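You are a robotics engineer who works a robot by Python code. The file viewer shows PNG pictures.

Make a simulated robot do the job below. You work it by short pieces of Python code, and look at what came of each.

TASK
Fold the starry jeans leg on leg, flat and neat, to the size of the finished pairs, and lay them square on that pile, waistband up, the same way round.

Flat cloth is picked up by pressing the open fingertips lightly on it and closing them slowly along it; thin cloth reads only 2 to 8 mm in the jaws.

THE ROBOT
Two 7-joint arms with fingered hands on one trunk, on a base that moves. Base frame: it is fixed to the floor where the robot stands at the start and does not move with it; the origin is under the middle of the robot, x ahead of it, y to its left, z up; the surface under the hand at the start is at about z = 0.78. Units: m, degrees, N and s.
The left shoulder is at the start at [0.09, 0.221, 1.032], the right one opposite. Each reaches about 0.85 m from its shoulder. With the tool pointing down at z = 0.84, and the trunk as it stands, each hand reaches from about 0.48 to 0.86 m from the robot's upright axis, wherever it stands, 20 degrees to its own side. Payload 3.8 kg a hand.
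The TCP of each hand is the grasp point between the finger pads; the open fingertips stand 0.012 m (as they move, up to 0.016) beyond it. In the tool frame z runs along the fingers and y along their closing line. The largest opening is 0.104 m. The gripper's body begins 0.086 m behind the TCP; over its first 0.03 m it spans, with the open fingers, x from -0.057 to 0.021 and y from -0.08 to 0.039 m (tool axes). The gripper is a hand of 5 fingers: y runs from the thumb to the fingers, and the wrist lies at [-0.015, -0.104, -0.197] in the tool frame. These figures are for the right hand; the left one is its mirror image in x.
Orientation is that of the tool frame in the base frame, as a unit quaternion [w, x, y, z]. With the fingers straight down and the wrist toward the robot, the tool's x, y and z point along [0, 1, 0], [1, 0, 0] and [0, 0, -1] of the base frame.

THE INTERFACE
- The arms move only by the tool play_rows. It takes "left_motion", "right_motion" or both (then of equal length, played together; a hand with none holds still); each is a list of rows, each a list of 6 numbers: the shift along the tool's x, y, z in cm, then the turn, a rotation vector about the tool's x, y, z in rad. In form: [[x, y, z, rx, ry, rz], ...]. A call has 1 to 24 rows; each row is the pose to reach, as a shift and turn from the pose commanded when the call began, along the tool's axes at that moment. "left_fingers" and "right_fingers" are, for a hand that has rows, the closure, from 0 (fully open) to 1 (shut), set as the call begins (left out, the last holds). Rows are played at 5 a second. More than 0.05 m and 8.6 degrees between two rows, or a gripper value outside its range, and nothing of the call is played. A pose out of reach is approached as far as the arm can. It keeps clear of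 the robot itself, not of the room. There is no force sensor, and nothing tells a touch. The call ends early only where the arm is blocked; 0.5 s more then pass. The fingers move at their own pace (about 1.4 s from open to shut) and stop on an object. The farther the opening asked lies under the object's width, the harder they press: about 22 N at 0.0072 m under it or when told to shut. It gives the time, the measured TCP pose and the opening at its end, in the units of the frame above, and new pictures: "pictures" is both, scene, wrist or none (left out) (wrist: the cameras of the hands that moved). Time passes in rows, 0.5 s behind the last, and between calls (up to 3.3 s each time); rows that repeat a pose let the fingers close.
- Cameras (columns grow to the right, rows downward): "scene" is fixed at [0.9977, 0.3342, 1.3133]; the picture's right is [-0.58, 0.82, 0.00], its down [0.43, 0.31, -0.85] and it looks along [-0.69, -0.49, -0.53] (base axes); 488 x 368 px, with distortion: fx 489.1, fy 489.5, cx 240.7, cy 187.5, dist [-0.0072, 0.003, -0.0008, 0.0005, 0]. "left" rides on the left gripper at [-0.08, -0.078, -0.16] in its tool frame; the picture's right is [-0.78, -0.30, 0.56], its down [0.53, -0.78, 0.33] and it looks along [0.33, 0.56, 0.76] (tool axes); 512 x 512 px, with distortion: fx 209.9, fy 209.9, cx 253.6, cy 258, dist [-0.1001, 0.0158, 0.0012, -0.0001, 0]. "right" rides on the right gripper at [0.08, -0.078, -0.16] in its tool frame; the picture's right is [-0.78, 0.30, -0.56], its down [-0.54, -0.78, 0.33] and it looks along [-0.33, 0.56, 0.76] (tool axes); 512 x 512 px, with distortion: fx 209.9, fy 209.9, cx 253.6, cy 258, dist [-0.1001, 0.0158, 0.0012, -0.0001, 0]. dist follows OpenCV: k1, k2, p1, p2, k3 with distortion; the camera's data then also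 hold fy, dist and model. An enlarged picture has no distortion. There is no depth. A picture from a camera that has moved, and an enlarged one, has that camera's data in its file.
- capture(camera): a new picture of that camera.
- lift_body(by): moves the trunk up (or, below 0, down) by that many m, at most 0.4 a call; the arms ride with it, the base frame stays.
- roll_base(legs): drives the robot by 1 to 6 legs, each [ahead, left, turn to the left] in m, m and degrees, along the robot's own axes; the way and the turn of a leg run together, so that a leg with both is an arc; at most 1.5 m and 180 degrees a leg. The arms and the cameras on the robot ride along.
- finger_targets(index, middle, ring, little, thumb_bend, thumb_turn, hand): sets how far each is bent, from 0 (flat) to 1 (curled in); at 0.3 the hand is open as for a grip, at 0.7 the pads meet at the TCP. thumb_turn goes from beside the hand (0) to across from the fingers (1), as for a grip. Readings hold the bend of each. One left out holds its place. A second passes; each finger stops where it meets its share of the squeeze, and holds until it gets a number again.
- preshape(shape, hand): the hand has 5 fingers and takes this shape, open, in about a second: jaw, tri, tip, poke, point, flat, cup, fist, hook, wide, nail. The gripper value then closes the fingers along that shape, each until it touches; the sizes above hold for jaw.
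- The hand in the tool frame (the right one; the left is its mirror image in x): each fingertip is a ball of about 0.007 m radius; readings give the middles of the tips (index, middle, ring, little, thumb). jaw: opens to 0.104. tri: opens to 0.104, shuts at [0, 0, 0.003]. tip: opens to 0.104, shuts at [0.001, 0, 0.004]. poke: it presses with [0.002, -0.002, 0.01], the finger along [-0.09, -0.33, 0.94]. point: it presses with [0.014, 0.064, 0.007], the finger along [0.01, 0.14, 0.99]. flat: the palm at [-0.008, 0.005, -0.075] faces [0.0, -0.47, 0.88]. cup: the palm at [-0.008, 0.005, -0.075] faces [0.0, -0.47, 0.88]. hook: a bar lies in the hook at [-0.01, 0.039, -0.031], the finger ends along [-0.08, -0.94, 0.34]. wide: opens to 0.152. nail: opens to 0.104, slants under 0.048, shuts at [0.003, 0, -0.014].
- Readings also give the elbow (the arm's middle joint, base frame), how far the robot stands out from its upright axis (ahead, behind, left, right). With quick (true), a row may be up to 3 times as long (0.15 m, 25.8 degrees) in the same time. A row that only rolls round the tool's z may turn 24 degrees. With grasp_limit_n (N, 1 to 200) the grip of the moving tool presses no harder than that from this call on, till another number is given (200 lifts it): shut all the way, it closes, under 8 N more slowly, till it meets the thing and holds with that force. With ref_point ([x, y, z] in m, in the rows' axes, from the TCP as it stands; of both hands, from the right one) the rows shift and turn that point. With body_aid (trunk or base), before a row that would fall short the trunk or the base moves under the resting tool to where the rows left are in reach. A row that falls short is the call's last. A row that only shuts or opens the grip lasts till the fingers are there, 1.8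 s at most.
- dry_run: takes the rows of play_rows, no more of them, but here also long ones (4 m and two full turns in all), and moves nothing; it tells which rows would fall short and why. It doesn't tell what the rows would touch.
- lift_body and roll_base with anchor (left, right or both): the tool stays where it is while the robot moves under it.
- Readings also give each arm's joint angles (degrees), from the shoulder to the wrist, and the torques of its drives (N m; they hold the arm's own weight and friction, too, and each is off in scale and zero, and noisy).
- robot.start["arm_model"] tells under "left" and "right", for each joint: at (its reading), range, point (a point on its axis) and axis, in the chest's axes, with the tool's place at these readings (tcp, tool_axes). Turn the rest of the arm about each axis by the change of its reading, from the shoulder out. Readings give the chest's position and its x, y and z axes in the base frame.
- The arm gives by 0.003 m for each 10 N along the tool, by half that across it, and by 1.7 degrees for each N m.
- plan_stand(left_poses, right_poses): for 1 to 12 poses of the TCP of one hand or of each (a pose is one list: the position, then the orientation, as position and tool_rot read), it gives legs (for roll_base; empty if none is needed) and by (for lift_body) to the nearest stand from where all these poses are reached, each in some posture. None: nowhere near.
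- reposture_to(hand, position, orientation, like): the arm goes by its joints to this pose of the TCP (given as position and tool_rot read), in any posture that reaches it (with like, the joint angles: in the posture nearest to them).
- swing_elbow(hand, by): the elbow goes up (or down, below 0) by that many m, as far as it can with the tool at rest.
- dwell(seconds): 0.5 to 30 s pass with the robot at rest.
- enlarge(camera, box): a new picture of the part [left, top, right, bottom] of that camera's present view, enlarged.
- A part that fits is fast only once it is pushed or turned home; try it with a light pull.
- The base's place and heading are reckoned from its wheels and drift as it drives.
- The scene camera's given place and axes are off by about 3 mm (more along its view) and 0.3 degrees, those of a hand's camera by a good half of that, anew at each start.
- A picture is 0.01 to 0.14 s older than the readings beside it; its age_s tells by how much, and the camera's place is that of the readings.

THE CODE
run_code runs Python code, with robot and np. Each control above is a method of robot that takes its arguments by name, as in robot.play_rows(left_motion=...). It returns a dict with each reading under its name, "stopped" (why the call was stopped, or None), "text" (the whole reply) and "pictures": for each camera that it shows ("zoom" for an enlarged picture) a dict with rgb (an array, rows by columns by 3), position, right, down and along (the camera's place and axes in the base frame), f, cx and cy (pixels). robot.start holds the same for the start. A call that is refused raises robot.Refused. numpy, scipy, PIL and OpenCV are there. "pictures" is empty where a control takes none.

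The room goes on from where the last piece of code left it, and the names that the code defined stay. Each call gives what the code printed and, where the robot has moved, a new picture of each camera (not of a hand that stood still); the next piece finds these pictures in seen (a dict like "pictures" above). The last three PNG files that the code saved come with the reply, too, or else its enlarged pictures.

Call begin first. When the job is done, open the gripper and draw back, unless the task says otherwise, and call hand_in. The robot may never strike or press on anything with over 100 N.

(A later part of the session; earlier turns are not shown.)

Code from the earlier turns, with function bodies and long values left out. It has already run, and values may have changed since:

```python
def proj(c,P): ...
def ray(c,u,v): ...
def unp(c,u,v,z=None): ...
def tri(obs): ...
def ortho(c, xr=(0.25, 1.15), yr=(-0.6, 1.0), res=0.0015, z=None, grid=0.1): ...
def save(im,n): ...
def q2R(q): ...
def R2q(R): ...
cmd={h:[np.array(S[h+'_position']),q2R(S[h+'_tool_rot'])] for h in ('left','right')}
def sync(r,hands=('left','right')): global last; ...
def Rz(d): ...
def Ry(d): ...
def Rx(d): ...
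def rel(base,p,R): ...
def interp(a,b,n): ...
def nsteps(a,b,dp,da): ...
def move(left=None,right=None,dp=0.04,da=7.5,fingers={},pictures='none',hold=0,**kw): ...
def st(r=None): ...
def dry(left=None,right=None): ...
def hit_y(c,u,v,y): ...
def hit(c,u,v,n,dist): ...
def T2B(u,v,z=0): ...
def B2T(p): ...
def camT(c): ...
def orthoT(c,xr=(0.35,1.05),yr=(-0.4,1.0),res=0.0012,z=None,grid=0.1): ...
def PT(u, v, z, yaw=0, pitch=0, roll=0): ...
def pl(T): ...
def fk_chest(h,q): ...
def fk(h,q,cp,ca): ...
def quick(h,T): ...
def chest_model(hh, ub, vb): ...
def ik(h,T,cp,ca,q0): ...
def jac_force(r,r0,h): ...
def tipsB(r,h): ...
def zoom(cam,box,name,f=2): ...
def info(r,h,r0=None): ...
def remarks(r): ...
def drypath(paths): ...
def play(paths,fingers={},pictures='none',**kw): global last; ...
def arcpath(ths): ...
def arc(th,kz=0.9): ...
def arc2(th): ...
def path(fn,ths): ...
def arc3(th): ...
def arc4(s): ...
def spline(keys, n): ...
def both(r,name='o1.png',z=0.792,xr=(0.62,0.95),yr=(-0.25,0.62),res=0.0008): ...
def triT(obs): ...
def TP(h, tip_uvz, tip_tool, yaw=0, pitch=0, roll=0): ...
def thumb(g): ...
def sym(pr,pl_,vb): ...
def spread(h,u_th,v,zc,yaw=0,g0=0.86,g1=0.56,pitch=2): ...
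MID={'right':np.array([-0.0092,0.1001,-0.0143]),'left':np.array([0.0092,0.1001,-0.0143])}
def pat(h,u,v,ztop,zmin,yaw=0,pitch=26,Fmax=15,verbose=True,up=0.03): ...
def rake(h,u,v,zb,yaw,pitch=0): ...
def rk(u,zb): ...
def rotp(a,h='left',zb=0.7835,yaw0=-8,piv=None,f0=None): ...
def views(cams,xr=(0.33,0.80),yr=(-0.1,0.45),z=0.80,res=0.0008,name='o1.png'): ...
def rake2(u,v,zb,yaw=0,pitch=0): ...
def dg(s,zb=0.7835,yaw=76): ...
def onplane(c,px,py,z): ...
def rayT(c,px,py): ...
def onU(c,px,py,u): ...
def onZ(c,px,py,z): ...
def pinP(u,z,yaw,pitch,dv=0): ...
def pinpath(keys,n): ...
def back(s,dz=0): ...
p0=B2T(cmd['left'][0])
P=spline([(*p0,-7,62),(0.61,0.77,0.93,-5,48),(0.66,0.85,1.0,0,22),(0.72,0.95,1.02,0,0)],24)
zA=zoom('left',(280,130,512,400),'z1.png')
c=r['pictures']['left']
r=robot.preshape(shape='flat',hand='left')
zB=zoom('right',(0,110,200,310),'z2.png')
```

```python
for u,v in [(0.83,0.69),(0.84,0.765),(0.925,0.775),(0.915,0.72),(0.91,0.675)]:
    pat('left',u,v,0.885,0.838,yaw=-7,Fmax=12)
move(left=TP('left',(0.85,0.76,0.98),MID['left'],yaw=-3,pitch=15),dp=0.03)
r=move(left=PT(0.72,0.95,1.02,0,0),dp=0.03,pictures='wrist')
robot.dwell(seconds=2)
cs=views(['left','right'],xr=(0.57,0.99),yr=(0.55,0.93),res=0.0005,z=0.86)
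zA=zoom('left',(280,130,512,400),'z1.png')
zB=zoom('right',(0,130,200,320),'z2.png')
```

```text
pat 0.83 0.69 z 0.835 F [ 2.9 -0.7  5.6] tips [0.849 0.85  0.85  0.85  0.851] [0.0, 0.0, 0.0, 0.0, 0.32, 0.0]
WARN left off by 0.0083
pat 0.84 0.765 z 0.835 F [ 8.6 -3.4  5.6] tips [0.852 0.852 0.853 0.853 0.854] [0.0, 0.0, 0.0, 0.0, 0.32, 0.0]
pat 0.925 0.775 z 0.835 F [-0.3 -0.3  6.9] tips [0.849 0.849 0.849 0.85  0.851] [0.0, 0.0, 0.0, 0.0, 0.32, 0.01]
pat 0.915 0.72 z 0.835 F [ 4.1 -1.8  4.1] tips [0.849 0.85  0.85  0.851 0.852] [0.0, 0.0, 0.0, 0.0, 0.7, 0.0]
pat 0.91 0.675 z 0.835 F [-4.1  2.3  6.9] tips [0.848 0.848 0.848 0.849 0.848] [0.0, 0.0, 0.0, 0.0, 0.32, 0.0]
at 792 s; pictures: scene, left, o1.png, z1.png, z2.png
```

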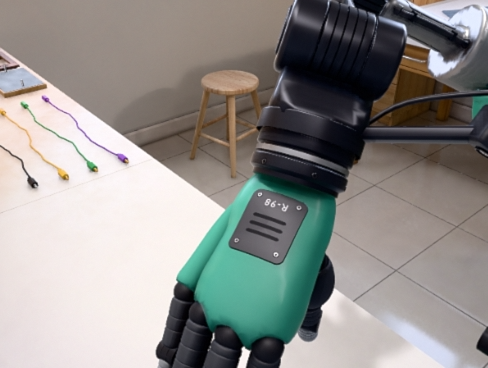

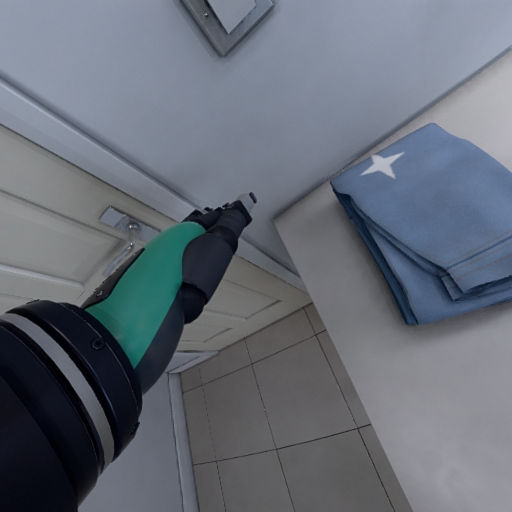

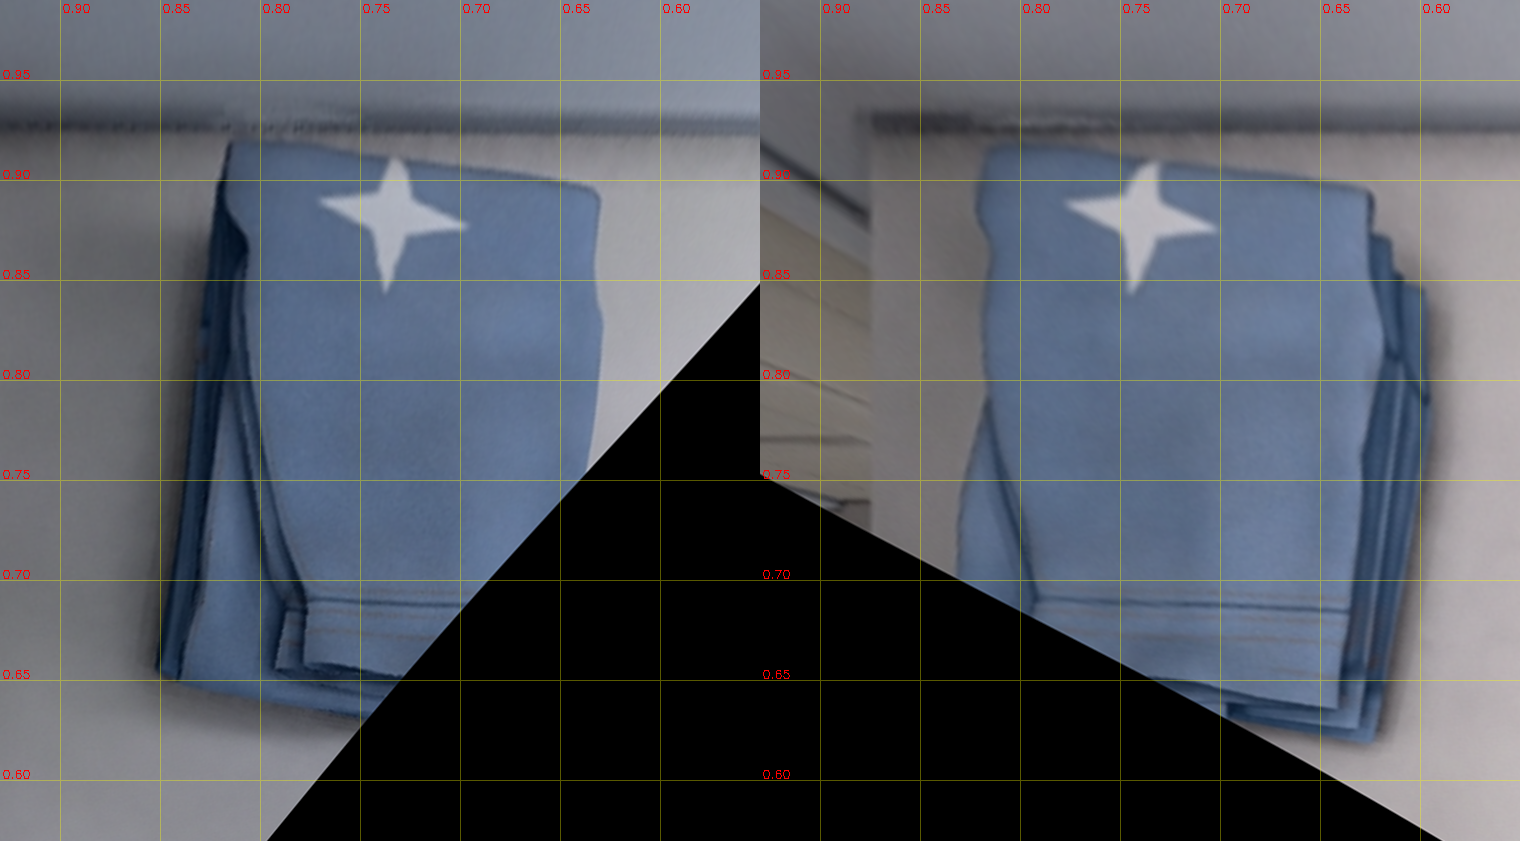

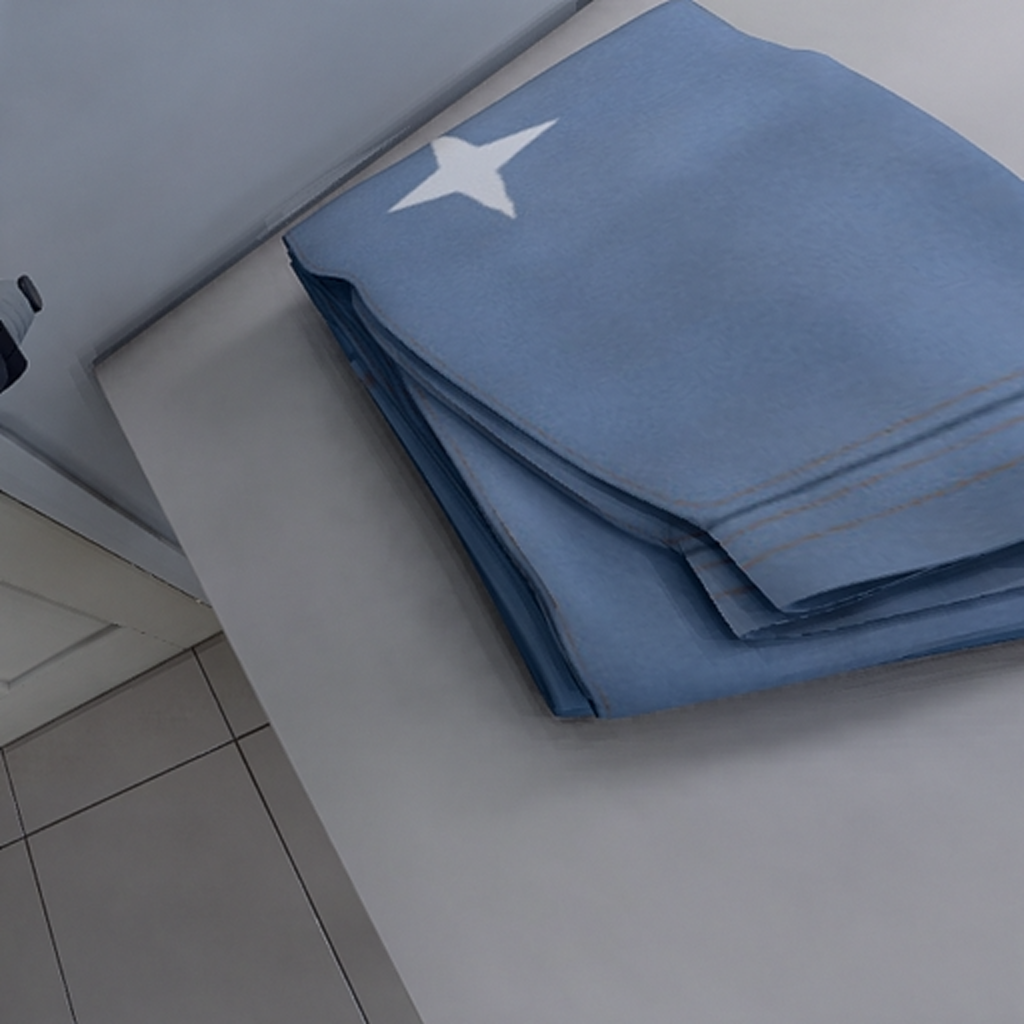

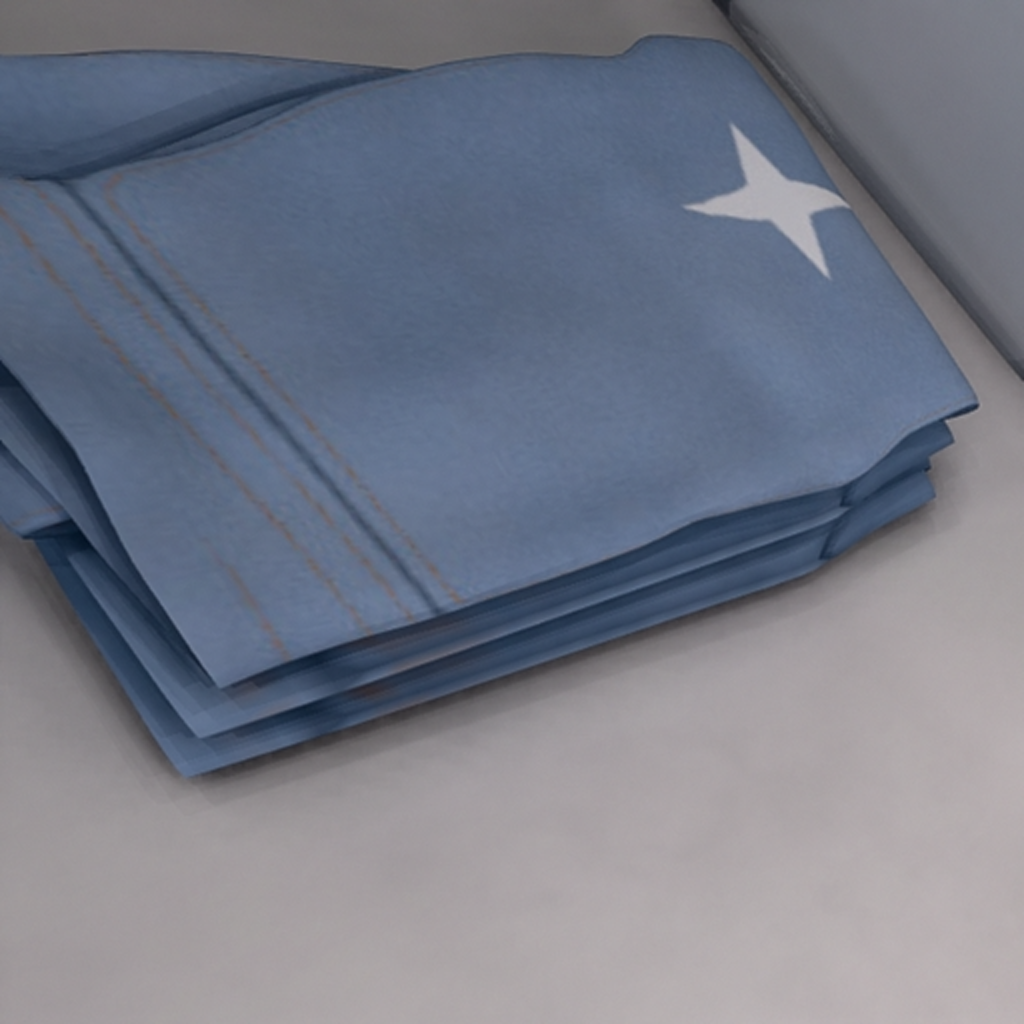

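```python
r=robot.preshape(shape='jaw',hand='left')
T1=PT(0.72,1.06,0.93,yaw=-35,pitch=28)
drypath({'left':interp(cmd['left'],T1,8)})
r=move(left=T1,dp=0.025,da=5,pictures='wrist'); st()
zA=zoom('left',(290,140,512,362),'z1.png')
```

```text
['every row is in reach']
left [0.9692 0.8367 0.9309] err mm [-4.3  3.4  0.9] deg [ 0.  -0.3  0.1] w 0.0965 q [91.6, 72.6, -77.4, 53.9, 146.7, -57.4, -73.8] elb [0.5366, 0.9369, 1.06]
right [0.8295 0.2379 1.032 ] err mm [-2.8 -1.6  2. ] deg [ 0.2 -0.2  0. ] w 0.1038 q [133.6, 33.4, -109.7, 80.1, 99.2, -58.8, 27.2] elb [0.4246, 0.0855, 1.2009]
base [0.2268, 0.504, -15.2] chest [0.2602, 0.5025, 1.0859] [-0.163, 0.293] t 795.4
at 795 s; pictures: scene, left, z1.png
```

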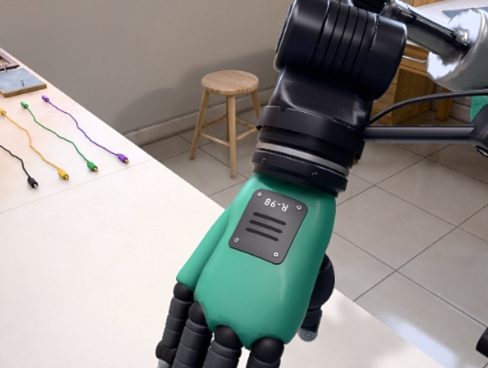

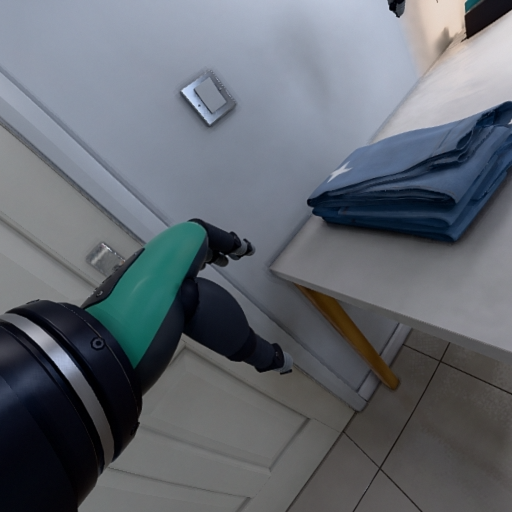

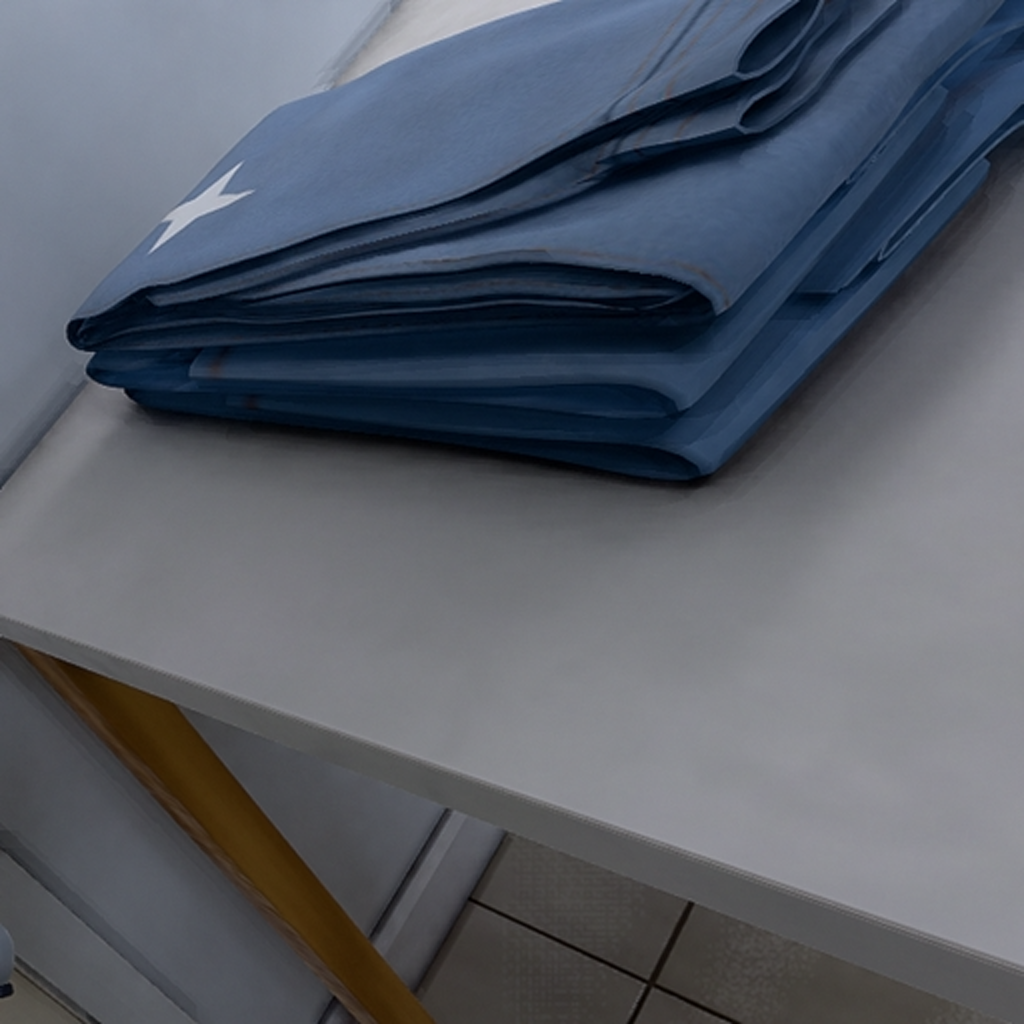

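```python
move(left=PT(0.66,0.98,1.04,yaw=0,pitch=0),dp=0.03,da=6)
move(left=PT(0.62,0.90,1.06,yaw=0,pitch=0),right=PT(0.62,0.40,1.06,yaw=10,pitch=0),dp=0.03,fingers={'left':0.0,'right':0.0})
r=robot.roll_base(legs=[[-0.18,0,0]]); sync(r); print(remarks(r),r['stopped'])
r=robot.dwell(seconds=3); st(r)
zA=zoom('left',(250,110,430,290),'z1.png')
zB=zoom('right',(30,70,210,250),'z2.png')
```

```text
[] None
left [0.6531 0.7547 1.0604] err mm [-0.4 -1.2  0.5] deg [0. 0. 0.] w 0.0965 q [115.7, 76.2, -75.2, 106.2, 82.1, -83.5, 29.6] elb [0.3405, 0.9998, 1.1118]
right [0.5218 0.2725 1.0624] err mm [0.  0.4 1.3] deg [-0.1 -0.1  0. ] w 0.1038 q [147.4, 52.6, -111.7, 110.7, 92.7, -69.1, 48.2] elb [0.1471, 0.0796, 1.2157]
base [0.0483, 0.558, -15.5] chest [0.0811, 0.5524, 1.0914] [-0.167, 0.289] t 806.8
at 807 s; pictures: scene, right, left, z1.png, z2.png
```

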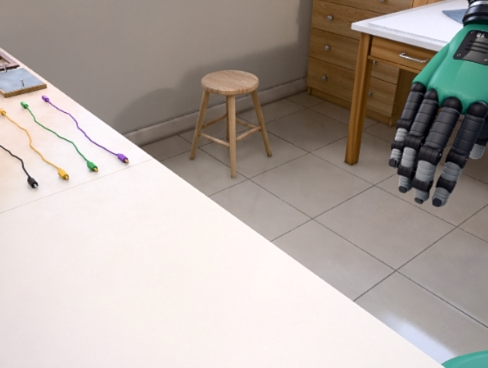

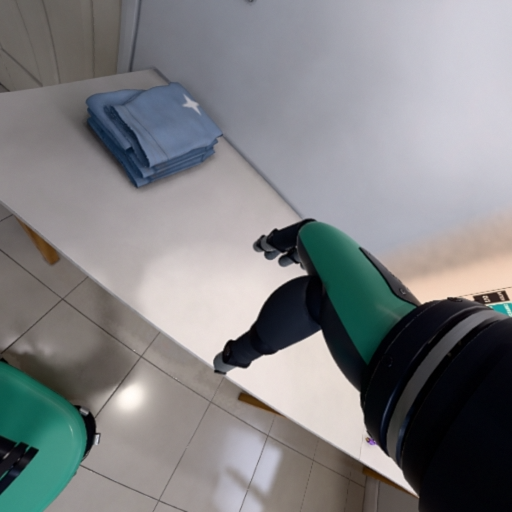

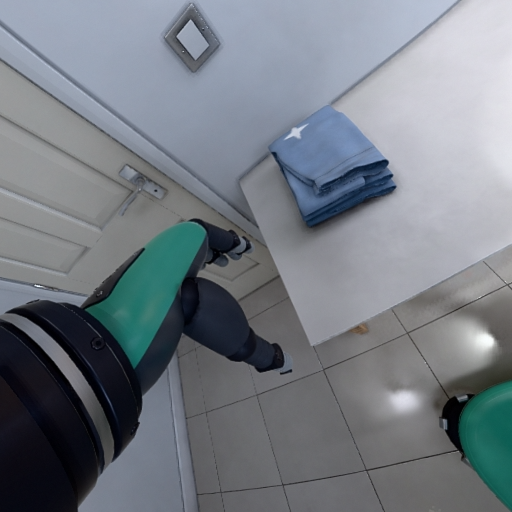

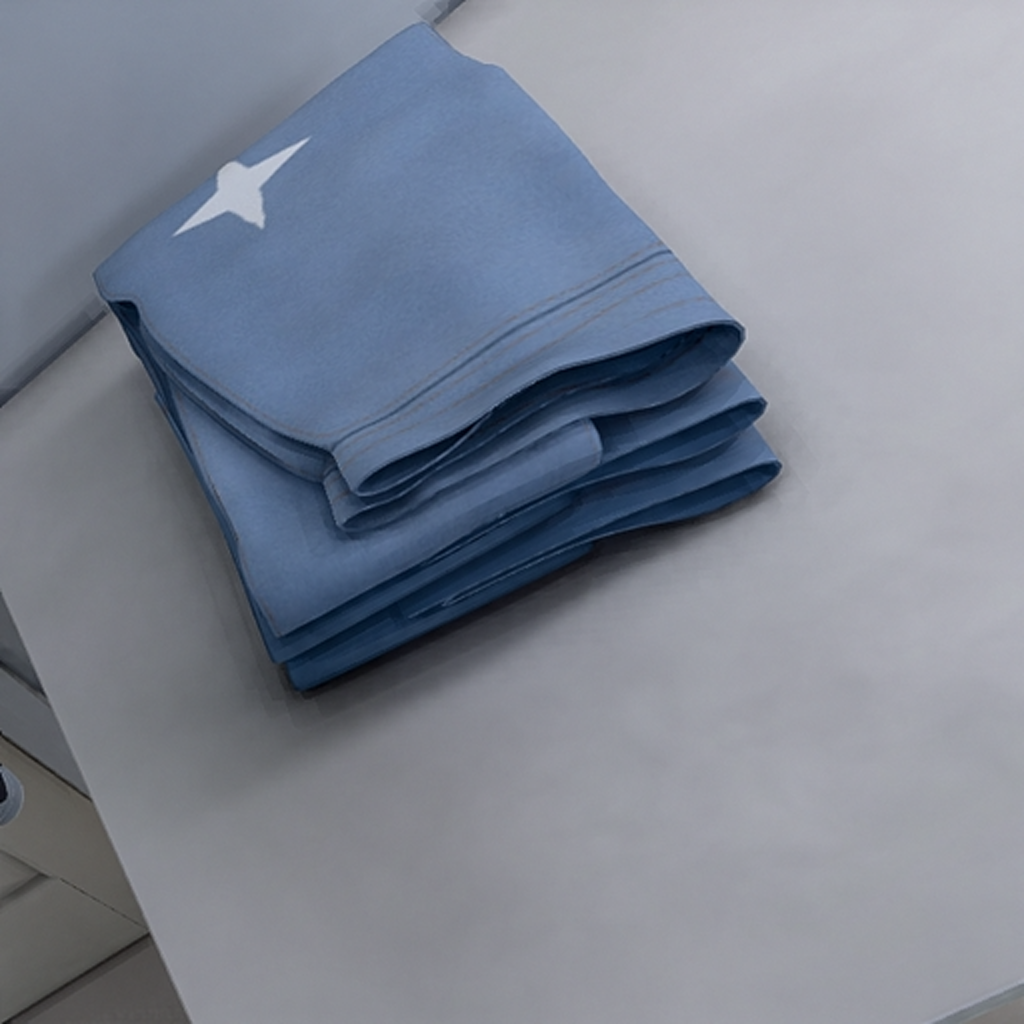

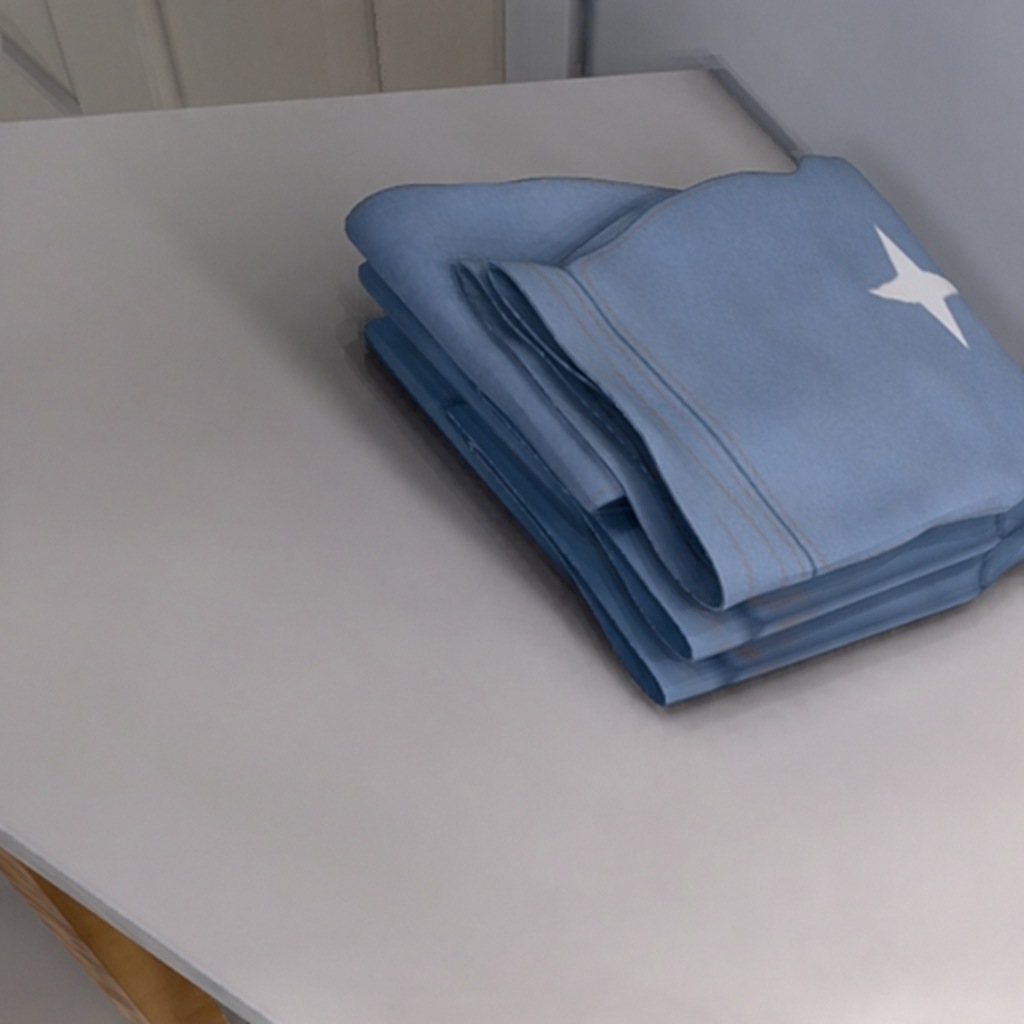

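Request:
hand_in()

```text
Handed in.
```

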